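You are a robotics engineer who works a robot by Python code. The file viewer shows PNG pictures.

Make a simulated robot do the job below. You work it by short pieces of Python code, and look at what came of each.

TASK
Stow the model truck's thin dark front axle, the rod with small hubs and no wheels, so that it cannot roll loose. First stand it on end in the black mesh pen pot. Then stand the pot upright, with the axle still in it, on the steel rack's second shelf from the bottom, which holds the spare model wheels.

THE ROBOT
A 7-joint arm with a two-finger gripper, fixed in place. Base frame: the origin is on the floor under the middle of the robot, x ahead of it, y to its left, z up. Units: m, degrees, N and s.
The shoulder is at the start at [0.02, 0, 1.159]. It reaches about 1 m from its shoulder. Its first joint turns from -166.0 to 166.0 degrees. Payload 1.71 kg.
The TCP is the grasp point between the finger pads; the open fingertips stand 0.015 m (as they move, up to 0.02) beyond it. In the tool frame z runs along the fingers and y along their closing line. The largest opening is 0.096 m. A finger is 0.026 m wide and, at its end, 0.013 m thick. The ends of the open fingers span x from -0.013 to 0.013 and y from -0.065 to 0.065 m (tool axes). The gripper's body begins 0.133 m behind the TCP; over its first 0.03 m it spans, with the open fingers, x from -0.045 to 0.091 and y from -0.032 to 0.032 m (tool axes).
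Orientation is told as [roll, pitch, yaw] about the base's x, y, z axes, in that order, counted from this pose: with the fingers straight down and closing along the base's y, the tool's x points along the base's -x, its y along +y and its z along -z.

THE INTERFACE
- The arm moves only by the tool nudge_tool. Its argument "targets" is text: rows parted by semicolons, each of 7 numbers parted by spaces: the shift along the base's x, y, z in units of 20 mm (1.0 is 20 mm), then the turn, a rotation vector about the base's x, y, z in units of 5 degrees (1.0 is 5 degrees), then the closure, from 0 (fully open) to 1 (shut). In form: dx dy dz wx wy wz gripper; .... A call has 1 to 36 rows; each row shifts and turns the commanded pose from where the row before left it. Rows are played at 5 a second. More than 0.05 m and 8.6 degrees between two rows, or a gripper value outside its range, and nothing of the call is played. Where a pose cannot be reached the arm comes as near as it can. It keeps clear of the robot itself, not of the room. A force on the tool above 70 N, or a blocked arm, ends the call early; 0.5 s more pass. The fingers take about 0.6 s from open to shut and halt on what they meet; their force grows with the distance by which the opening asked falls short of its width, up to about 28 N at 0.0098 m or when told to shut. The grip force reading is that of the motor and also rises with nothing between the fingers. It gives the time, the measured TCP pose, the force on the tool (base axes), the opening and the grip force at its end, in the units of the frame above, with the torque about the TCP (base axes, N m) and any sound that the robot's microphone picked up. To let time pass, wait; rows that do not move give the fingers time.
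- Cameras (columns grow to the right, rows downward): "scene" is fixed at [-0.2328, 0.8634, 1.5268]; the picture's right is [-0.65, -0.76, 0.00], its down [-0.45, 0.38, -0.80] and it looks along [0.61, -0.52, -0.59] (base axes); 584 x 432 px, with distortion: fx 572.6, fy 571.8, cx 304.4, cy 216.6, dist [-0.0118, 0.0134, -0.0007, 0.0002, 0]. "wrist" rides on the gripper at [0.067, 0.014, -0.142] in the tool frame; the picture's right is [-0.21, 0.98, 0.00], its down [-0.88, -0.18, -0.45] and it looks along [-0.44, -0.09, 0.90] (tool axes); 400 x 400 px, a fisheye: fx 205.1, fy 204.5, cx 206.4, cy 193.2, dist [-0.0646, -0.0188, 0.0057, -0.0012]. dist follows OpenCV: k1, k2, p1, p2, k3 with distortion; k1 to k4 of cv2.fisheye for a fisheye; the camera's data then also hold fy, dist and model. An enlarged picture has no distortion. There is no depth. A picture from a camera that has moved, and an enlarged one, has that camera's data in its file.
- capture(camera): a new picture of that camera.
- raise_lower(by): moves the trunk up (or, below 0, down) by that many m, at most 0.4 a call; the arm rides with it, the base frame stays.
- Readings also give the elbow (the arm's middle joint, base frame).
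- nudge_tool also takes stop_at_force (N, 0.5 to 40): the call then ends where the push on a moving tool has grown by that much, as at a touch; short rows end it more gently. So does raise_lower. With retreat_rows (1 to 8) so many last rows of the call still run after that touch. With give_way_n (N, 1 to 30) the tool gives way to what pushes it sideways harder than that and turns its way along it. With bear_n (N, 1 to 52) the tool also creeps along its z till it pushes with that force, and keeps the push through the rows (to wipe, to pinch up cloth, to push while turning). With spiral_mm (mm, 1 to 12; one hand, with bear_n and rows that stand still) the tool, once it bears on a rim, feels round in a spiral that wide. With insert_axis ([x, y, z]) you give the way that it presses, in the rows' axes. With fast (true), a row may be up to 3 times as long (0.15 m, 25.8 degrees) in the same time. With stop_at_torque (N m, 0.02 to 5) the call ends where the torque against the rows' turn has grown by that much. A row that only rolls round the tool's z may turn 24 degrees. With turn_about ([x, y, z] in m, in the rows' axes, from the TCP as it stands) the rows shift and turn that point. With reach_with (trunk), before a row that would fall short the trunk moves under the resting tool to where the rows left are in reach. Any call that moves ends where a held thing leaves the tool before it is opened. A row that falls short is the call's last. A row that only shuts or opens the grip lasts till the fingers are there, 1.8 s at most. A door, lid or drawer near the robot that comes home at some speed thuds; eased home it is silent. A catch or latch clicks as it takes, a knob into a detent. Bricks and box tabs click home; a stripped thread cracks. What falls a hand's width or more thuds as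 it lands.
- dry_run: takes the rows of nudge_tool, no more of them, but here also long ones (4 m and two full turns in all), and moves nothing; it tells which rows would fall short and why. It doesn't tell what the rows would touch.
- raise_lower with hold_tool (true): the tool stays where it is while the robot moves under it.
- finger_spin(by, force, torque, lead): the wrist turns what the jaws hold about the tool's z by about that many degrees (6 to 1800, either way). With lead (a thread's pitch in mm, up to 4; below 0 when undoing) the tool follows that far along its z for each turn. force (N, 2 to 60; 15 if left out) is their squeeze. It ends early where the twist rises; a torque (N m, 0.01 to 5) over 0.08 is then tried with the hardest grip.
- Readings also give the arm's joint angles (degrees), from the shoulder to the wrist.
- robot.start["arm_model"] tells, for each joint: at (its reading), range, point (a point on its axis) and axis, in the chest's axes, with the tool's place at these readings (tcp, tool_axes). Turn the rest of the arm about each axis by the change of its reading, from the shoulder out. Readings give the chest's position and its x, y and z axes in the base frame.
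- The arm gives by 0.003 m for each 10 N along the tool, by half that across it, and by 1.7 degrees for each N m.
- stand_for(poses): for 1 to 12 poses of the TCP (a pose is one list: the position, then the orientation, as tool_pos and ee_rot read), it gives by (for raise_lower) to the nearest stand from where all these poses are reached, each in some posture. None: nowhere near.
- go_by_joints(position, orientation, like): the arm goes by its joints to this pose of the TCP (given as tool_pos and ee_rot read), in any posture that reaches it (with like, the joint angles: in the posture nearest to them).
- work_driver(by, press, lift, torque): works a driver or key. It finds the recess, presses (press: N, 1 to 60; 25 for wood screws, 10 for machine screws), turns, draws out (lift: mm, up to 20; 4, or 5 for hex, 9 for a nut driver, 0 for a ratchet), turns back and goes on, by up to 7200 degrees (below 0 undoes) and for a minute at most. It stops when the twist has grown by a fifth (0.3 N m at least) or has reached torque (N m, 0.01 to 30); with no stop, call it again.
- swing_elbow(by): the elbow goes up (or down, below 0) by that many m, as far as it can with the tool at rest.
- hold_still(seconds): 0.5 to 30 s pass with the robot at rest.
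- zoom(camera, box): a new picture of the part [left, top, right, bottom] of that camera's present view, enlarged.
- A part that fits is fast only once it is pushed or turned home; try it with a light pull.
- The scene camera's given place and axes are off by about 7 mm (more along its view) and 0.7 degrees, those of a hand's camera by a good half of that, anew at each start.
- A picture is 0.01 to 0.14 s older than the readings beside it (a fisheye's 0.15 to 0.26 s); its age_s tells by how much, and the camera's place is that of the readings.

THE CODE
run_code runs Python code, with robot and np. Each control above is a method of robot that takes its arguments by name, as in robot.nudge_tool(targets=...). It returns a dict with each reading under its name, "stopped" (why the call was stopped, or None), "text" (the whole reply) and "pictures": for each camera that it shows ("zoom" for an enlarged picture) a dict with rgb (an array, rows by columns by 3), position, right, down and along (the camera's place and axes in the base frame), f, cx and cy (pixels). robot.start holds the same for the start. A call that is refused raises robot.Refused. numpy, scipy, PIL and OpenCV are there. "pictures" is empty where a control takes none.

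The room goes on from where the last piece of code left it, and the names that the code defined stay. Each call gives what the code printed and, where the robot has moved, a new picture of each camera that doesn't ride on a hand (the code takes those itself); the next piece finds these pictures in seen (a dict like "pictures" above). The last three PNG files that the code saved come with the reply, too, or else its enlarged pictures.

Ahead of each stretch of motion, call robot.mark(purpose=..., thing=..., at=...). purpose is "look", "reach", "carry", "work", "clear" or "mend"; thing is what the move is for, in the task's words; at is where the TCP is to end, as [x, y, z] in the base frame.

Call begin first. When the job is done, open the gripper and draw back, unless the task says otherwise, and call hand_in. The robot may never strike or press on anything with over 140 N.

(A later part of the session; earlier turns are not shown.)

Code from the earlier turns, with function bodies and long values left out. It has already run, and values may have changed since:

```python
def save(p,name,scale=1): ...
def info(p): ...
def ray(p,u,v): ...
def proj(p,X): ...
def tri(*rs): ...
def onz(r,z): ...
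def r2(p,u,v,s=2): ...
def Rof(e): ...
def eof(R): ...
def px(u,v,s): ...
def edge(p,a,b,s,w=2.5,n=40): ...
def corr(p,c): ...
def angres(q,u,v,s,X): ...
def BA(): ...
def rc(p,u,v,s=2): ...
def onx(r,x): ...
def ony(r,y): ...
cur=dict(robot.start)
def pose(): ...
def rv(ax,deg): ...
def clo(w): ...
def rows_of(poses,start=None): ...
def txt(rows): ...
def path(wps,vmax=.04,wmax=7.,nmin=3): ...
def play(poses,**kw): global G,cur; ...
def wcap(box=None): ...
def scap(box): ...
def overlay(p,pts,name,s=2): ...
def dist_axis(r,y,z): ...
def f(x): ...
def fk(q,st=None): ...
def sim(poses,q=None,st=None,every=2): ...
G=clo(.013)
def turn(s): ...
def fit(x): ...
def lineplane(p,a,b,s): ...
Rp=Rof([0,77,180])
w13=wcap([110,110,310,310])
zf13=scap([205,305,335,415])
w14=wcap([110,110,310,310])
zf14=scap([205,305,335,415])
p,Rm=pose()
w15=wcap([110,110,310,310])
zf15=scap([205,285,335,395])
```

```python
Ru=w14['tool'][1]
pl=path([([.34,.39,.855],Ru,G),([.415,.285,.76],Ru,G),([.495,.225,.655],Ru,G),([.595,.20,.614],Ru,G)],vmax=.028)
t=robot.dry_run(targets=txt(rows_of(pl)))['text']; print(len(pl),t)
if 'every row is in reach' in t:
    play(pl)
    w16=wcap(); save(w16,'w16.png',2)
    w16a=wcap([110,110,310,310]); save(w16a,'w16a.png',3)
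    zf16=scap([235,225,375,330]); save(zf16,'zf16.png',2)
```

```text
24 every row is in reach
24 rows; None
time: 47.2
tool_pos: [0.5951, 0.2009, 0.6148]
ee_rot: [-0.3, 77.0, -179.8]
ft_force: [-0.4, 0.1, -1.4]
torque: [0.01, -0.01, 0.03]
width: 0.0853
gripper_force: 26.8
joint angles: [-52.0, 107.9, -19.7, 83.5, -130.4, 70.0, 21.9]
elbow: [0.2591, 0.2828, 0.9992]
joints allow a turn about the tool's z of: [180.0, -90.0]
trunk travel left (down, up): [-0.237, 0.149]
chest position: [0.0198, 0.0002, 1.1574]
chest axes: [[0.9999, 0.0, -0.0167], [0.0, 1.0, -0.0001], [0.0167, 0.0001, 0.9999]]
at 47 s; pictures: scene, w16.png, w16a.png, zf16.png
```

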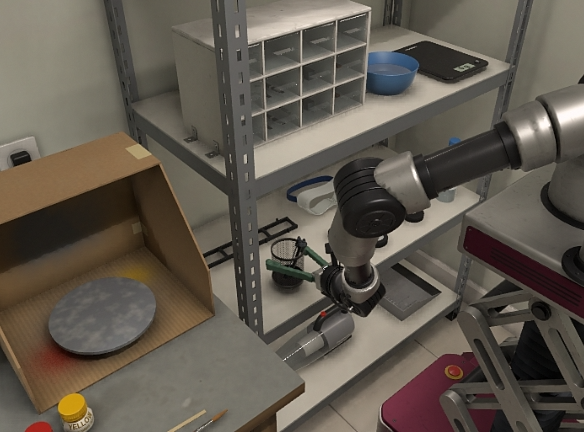

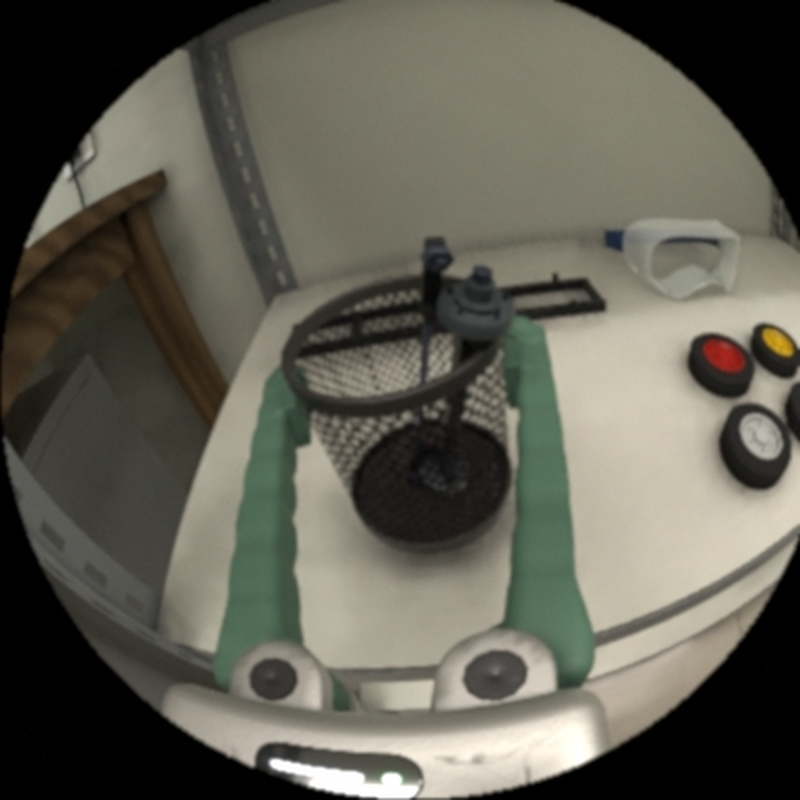

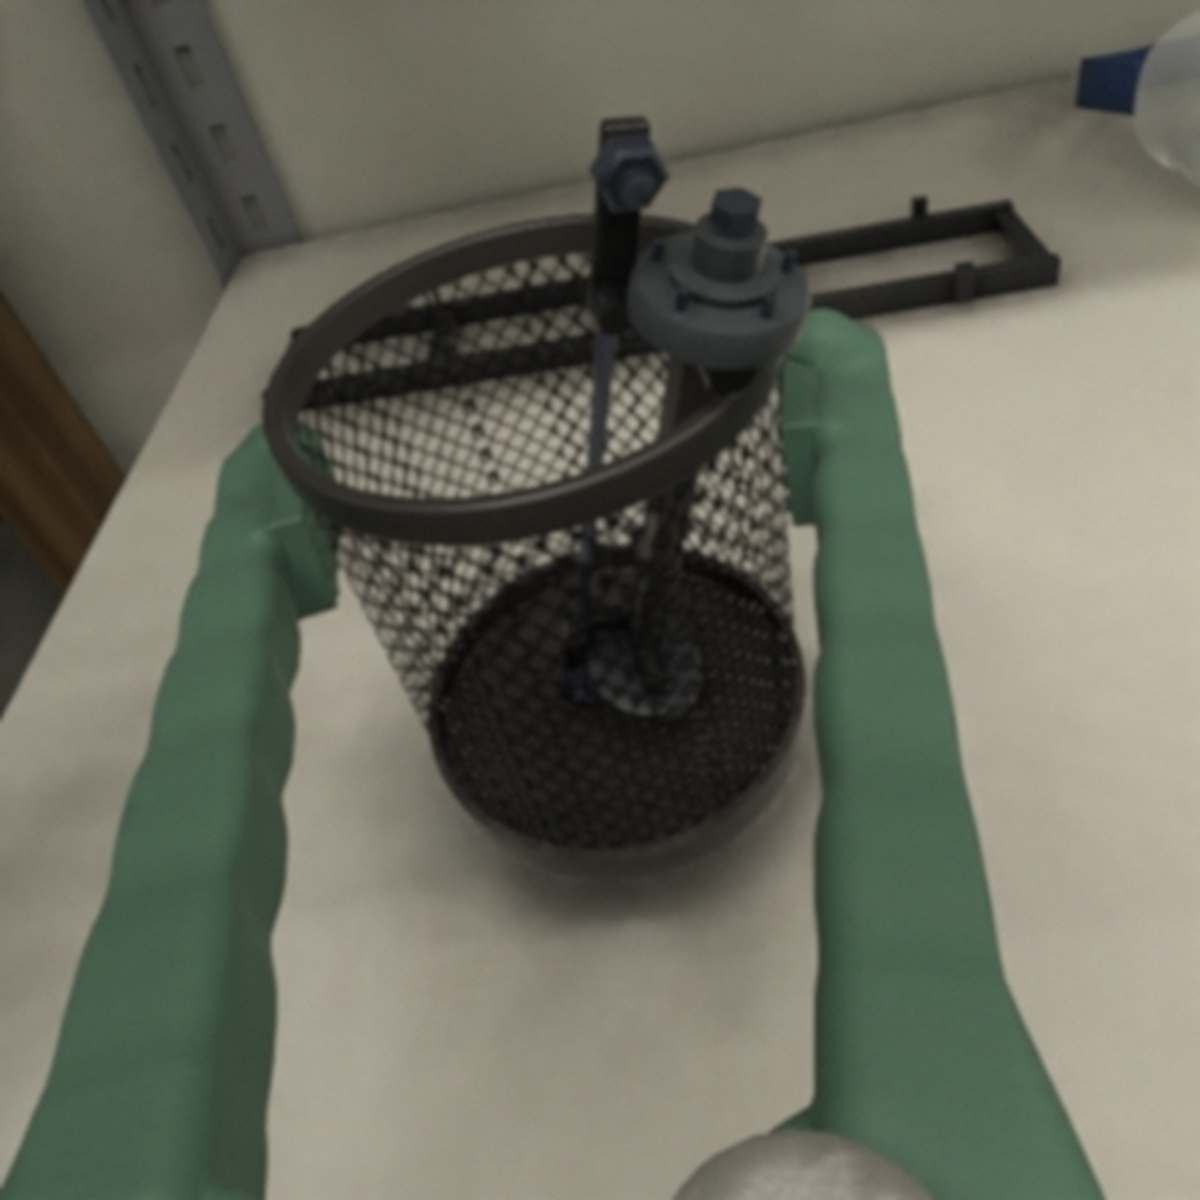

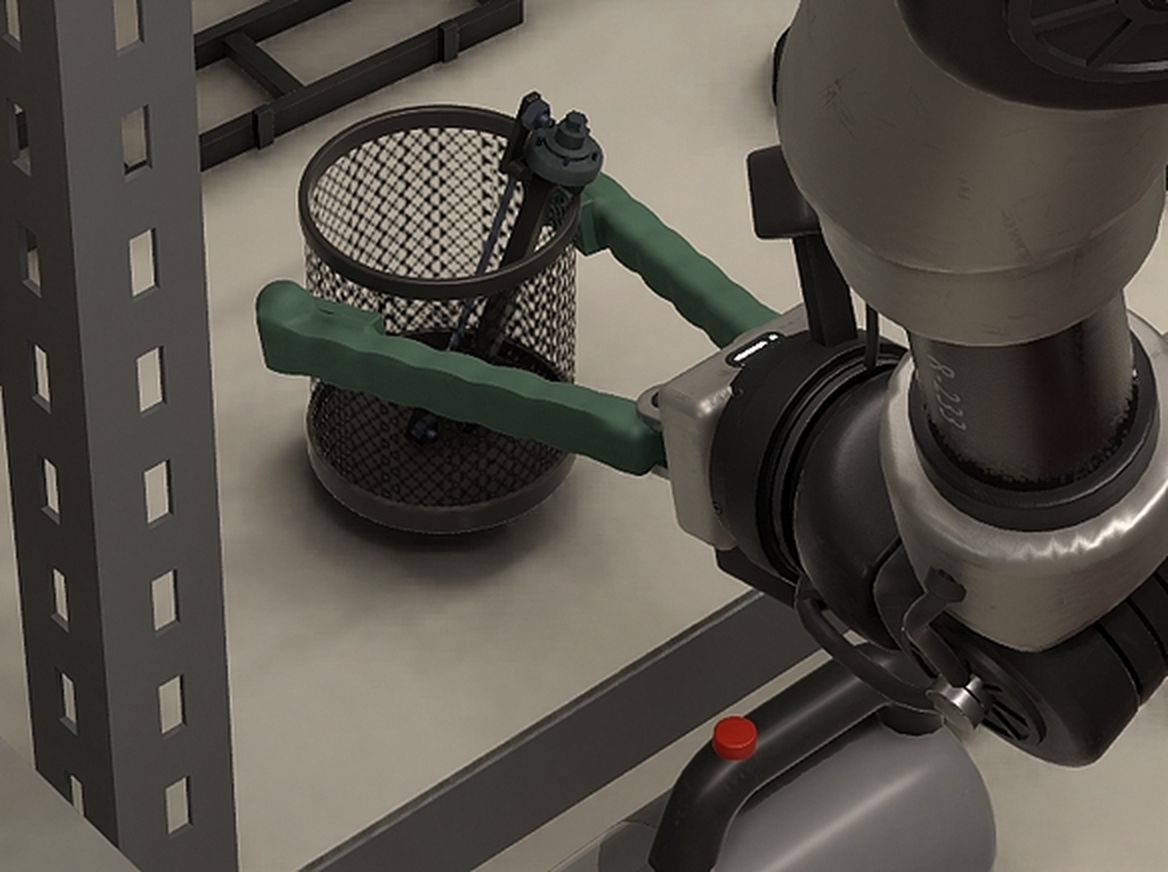

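```python
p,Rm=pose()
zs_=[.611,.607,.604,.602]+list(np.arange(.6008,.592,-.0011))
play([(np.array([p[0],p[1],z]),Rm,G) for z in zs_],stop_at_force=2.5)
w17a=wcap([110,110,310,310]); save(w17a,'w17a.png',2)
zf17=scap([235,225,375,330]); save(zf17,'zf17.png',2)
```

```text
13 rows; stopped in row 13: the force on the tool changed by as much as was asked; the commanded pose now lies on the row's line, as far along as the tool got
time: 50.5
tool_pos: [0.5954, 0.1994, 0.5948]
ee_rot: [-0.4, 76.8, -179.9]
ft_force: [1.0, -0.3, -2.0]
torque: [0.02, -0.02, 0.01]
width: 0.0853
gripper_force: 26.8
joint angles: [-51.3, 110.8, -19.5, 78.9, -129.5, 69.3, 20.2]
elbow: [0.2592, 0.2735, 0.9788]
joints allow a turn about the tool's z of: [180.0, -30.0]
trunk travel left (down, up): [-0.237, 0.148]
chest position: [0.0198, 0.0002, 1.1574]
chest axes: [[0.9999, 0.0, -0.0167], [0.0, 1.0, -0.0001], [0.0167, 0.0001, 0.9999]]
stopped in row 13: the force on the tool changed by as much as was asked; the commanded pose now lies on the row's line, as far along as the tool got
at 50 s; pictures: scene, w17a.png, zf17.png
```

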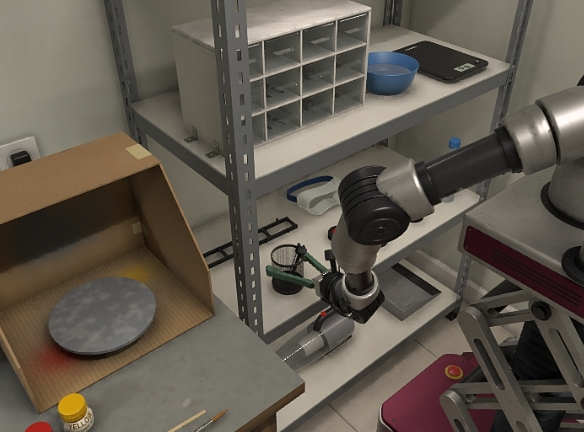

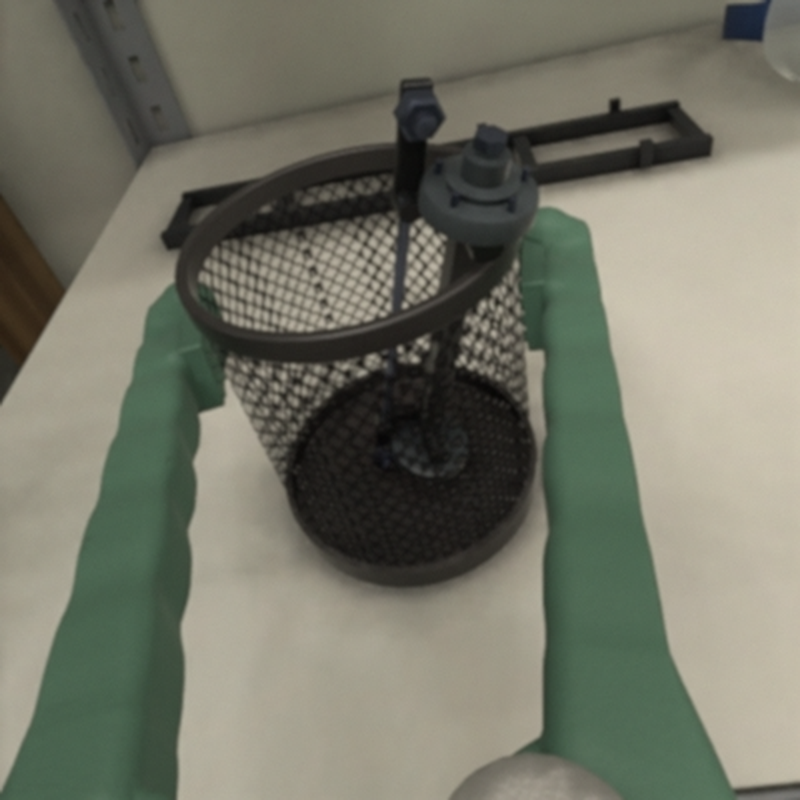

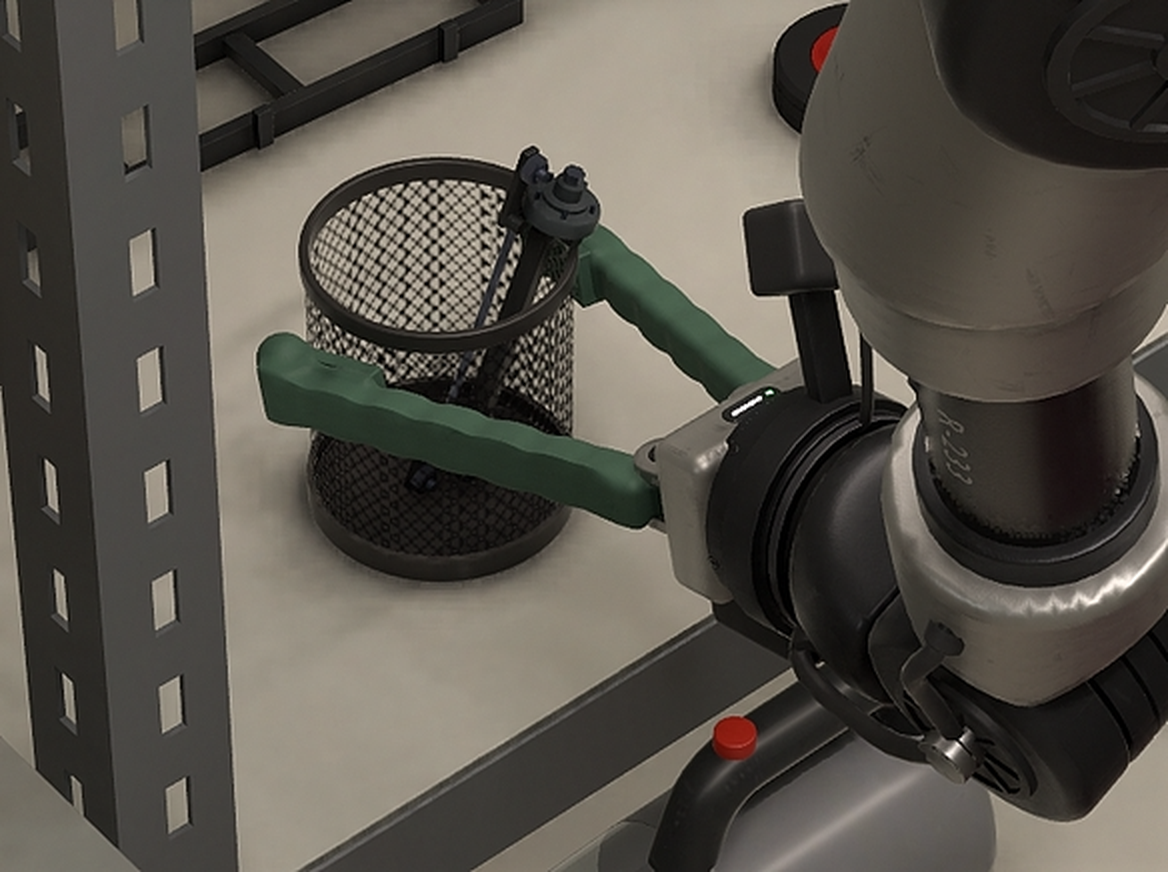

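```python
p,Rm=pose(); q=p+np.array([0,0,-.0009])
robot.mark(purpose='clear',thing='black mesh pen pot with the axle',at=[.455,.215,.635])
play([(q,Rm,G),(q,Rm,clo(.084)),(q,Rm,clo(.091)),(q,Rm,0)])
p,Rm=pose()
if cur['width']>.093 and np.linalg.norm(cur['ft_force'])<2.5:
    play(path([(p+np.array([-.06,0,.004]),Rm,0),([.455,.215,.635],Rm,0)],vmax=.025))
w18=wcap(); save(w18,'w18.png',2)
zf18=scap([235,225,345,310]); save(zf18,'zf18.png',2)
s18=robot.capture(camera='scene')['pictures']['scene']; save(s18,'s18.png',2)
```

```text
4 rows; None
time: 51.9
tool_pos: [0.5957, 0.199, 0.5945]
ee_rot: [-0.2, 76.8, -179.7]
ft_force: [-0.7, -0.4, 0.6]
mean force: [0.08, -0.09, -0.06]
torque: [0.02, 0.01, -0.02]
width: 0.096
gripper_force: 0.1
joint angles: [-51.3, 110.8, -19.6, 78.9, -129.7, 69.2, 20.3]
elbow: [0.2591, 0.2752, 0.9819]
joints allow a turn about the tool's z of: [180.0, -30.0]
trunk travel left (down, up): [-0.237, 0.148]
chest position: [0.0197, 0.0002, 1.1574]
chest axes: [[0.9999, 0.0, -0.0167], [0.0, 1.0, -0.0001], [0.0167, 0.0001, 0.9999]]
9 rows; None
time: 54.2
tool_pos: [0.4553, 0.2174, 0.6331]
ee_rot: [-0.2, 76.8, -179.7]
ft_force: [-0.1, 0.2, -0.1]
torque: [-0.03, 0.02, 0.0]
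width: 0.096
gripper_force: 0.0
joint angles: [-63.4, 105.5, -9.1, 99.8, -121.5, 82.2, 27.0]
elbow: [0.1914, 0.3363, 1.0156]
joints allow a turn about the tool's z of: [180.0, -190.0]
trunk travel left (down, up): [-0.237, 0.148]
chest position: [0.0196, 0.0002, 1.1574]
chest axes: [[0.9999, 0.0, -0.0166], [0.0, 1.0, -0.0001], [0.0166, 0.0001, 0.9999]]
at 54 s; pictures: scene, w18.png, zf18.png, s18.png
```

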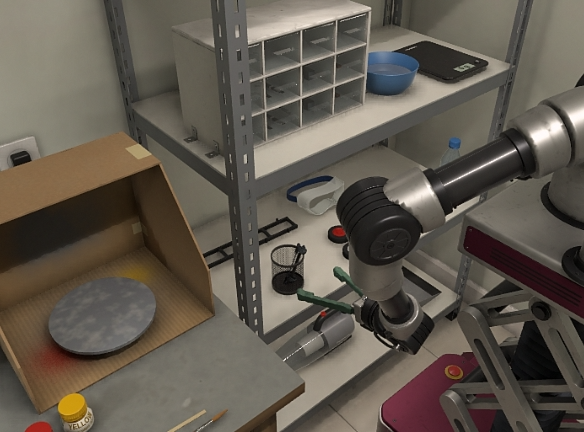

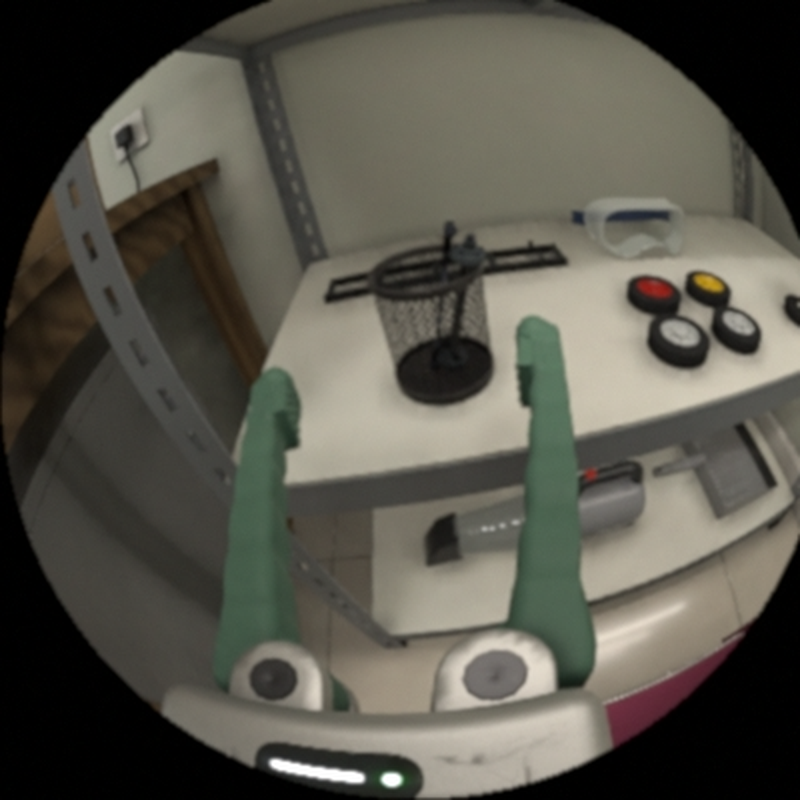

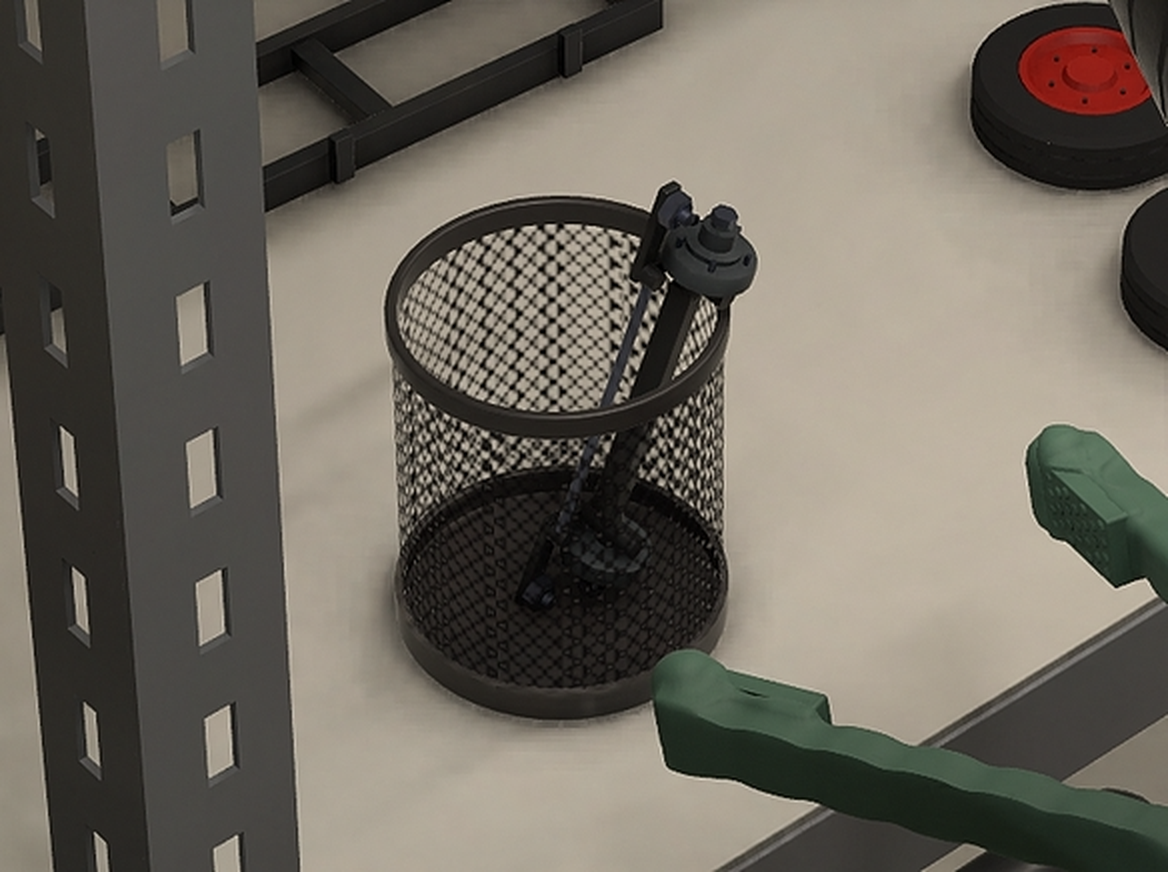

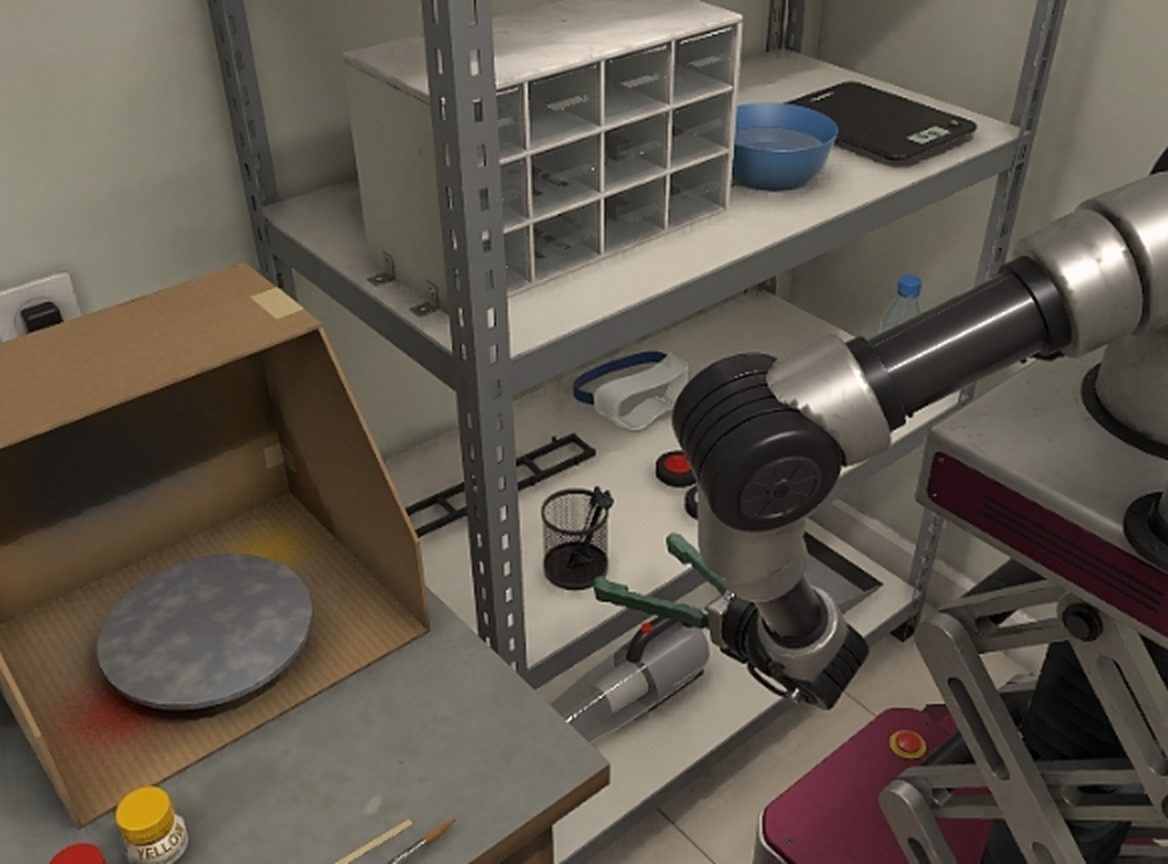

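Request:
hand_in()

```text
Handed in.
```

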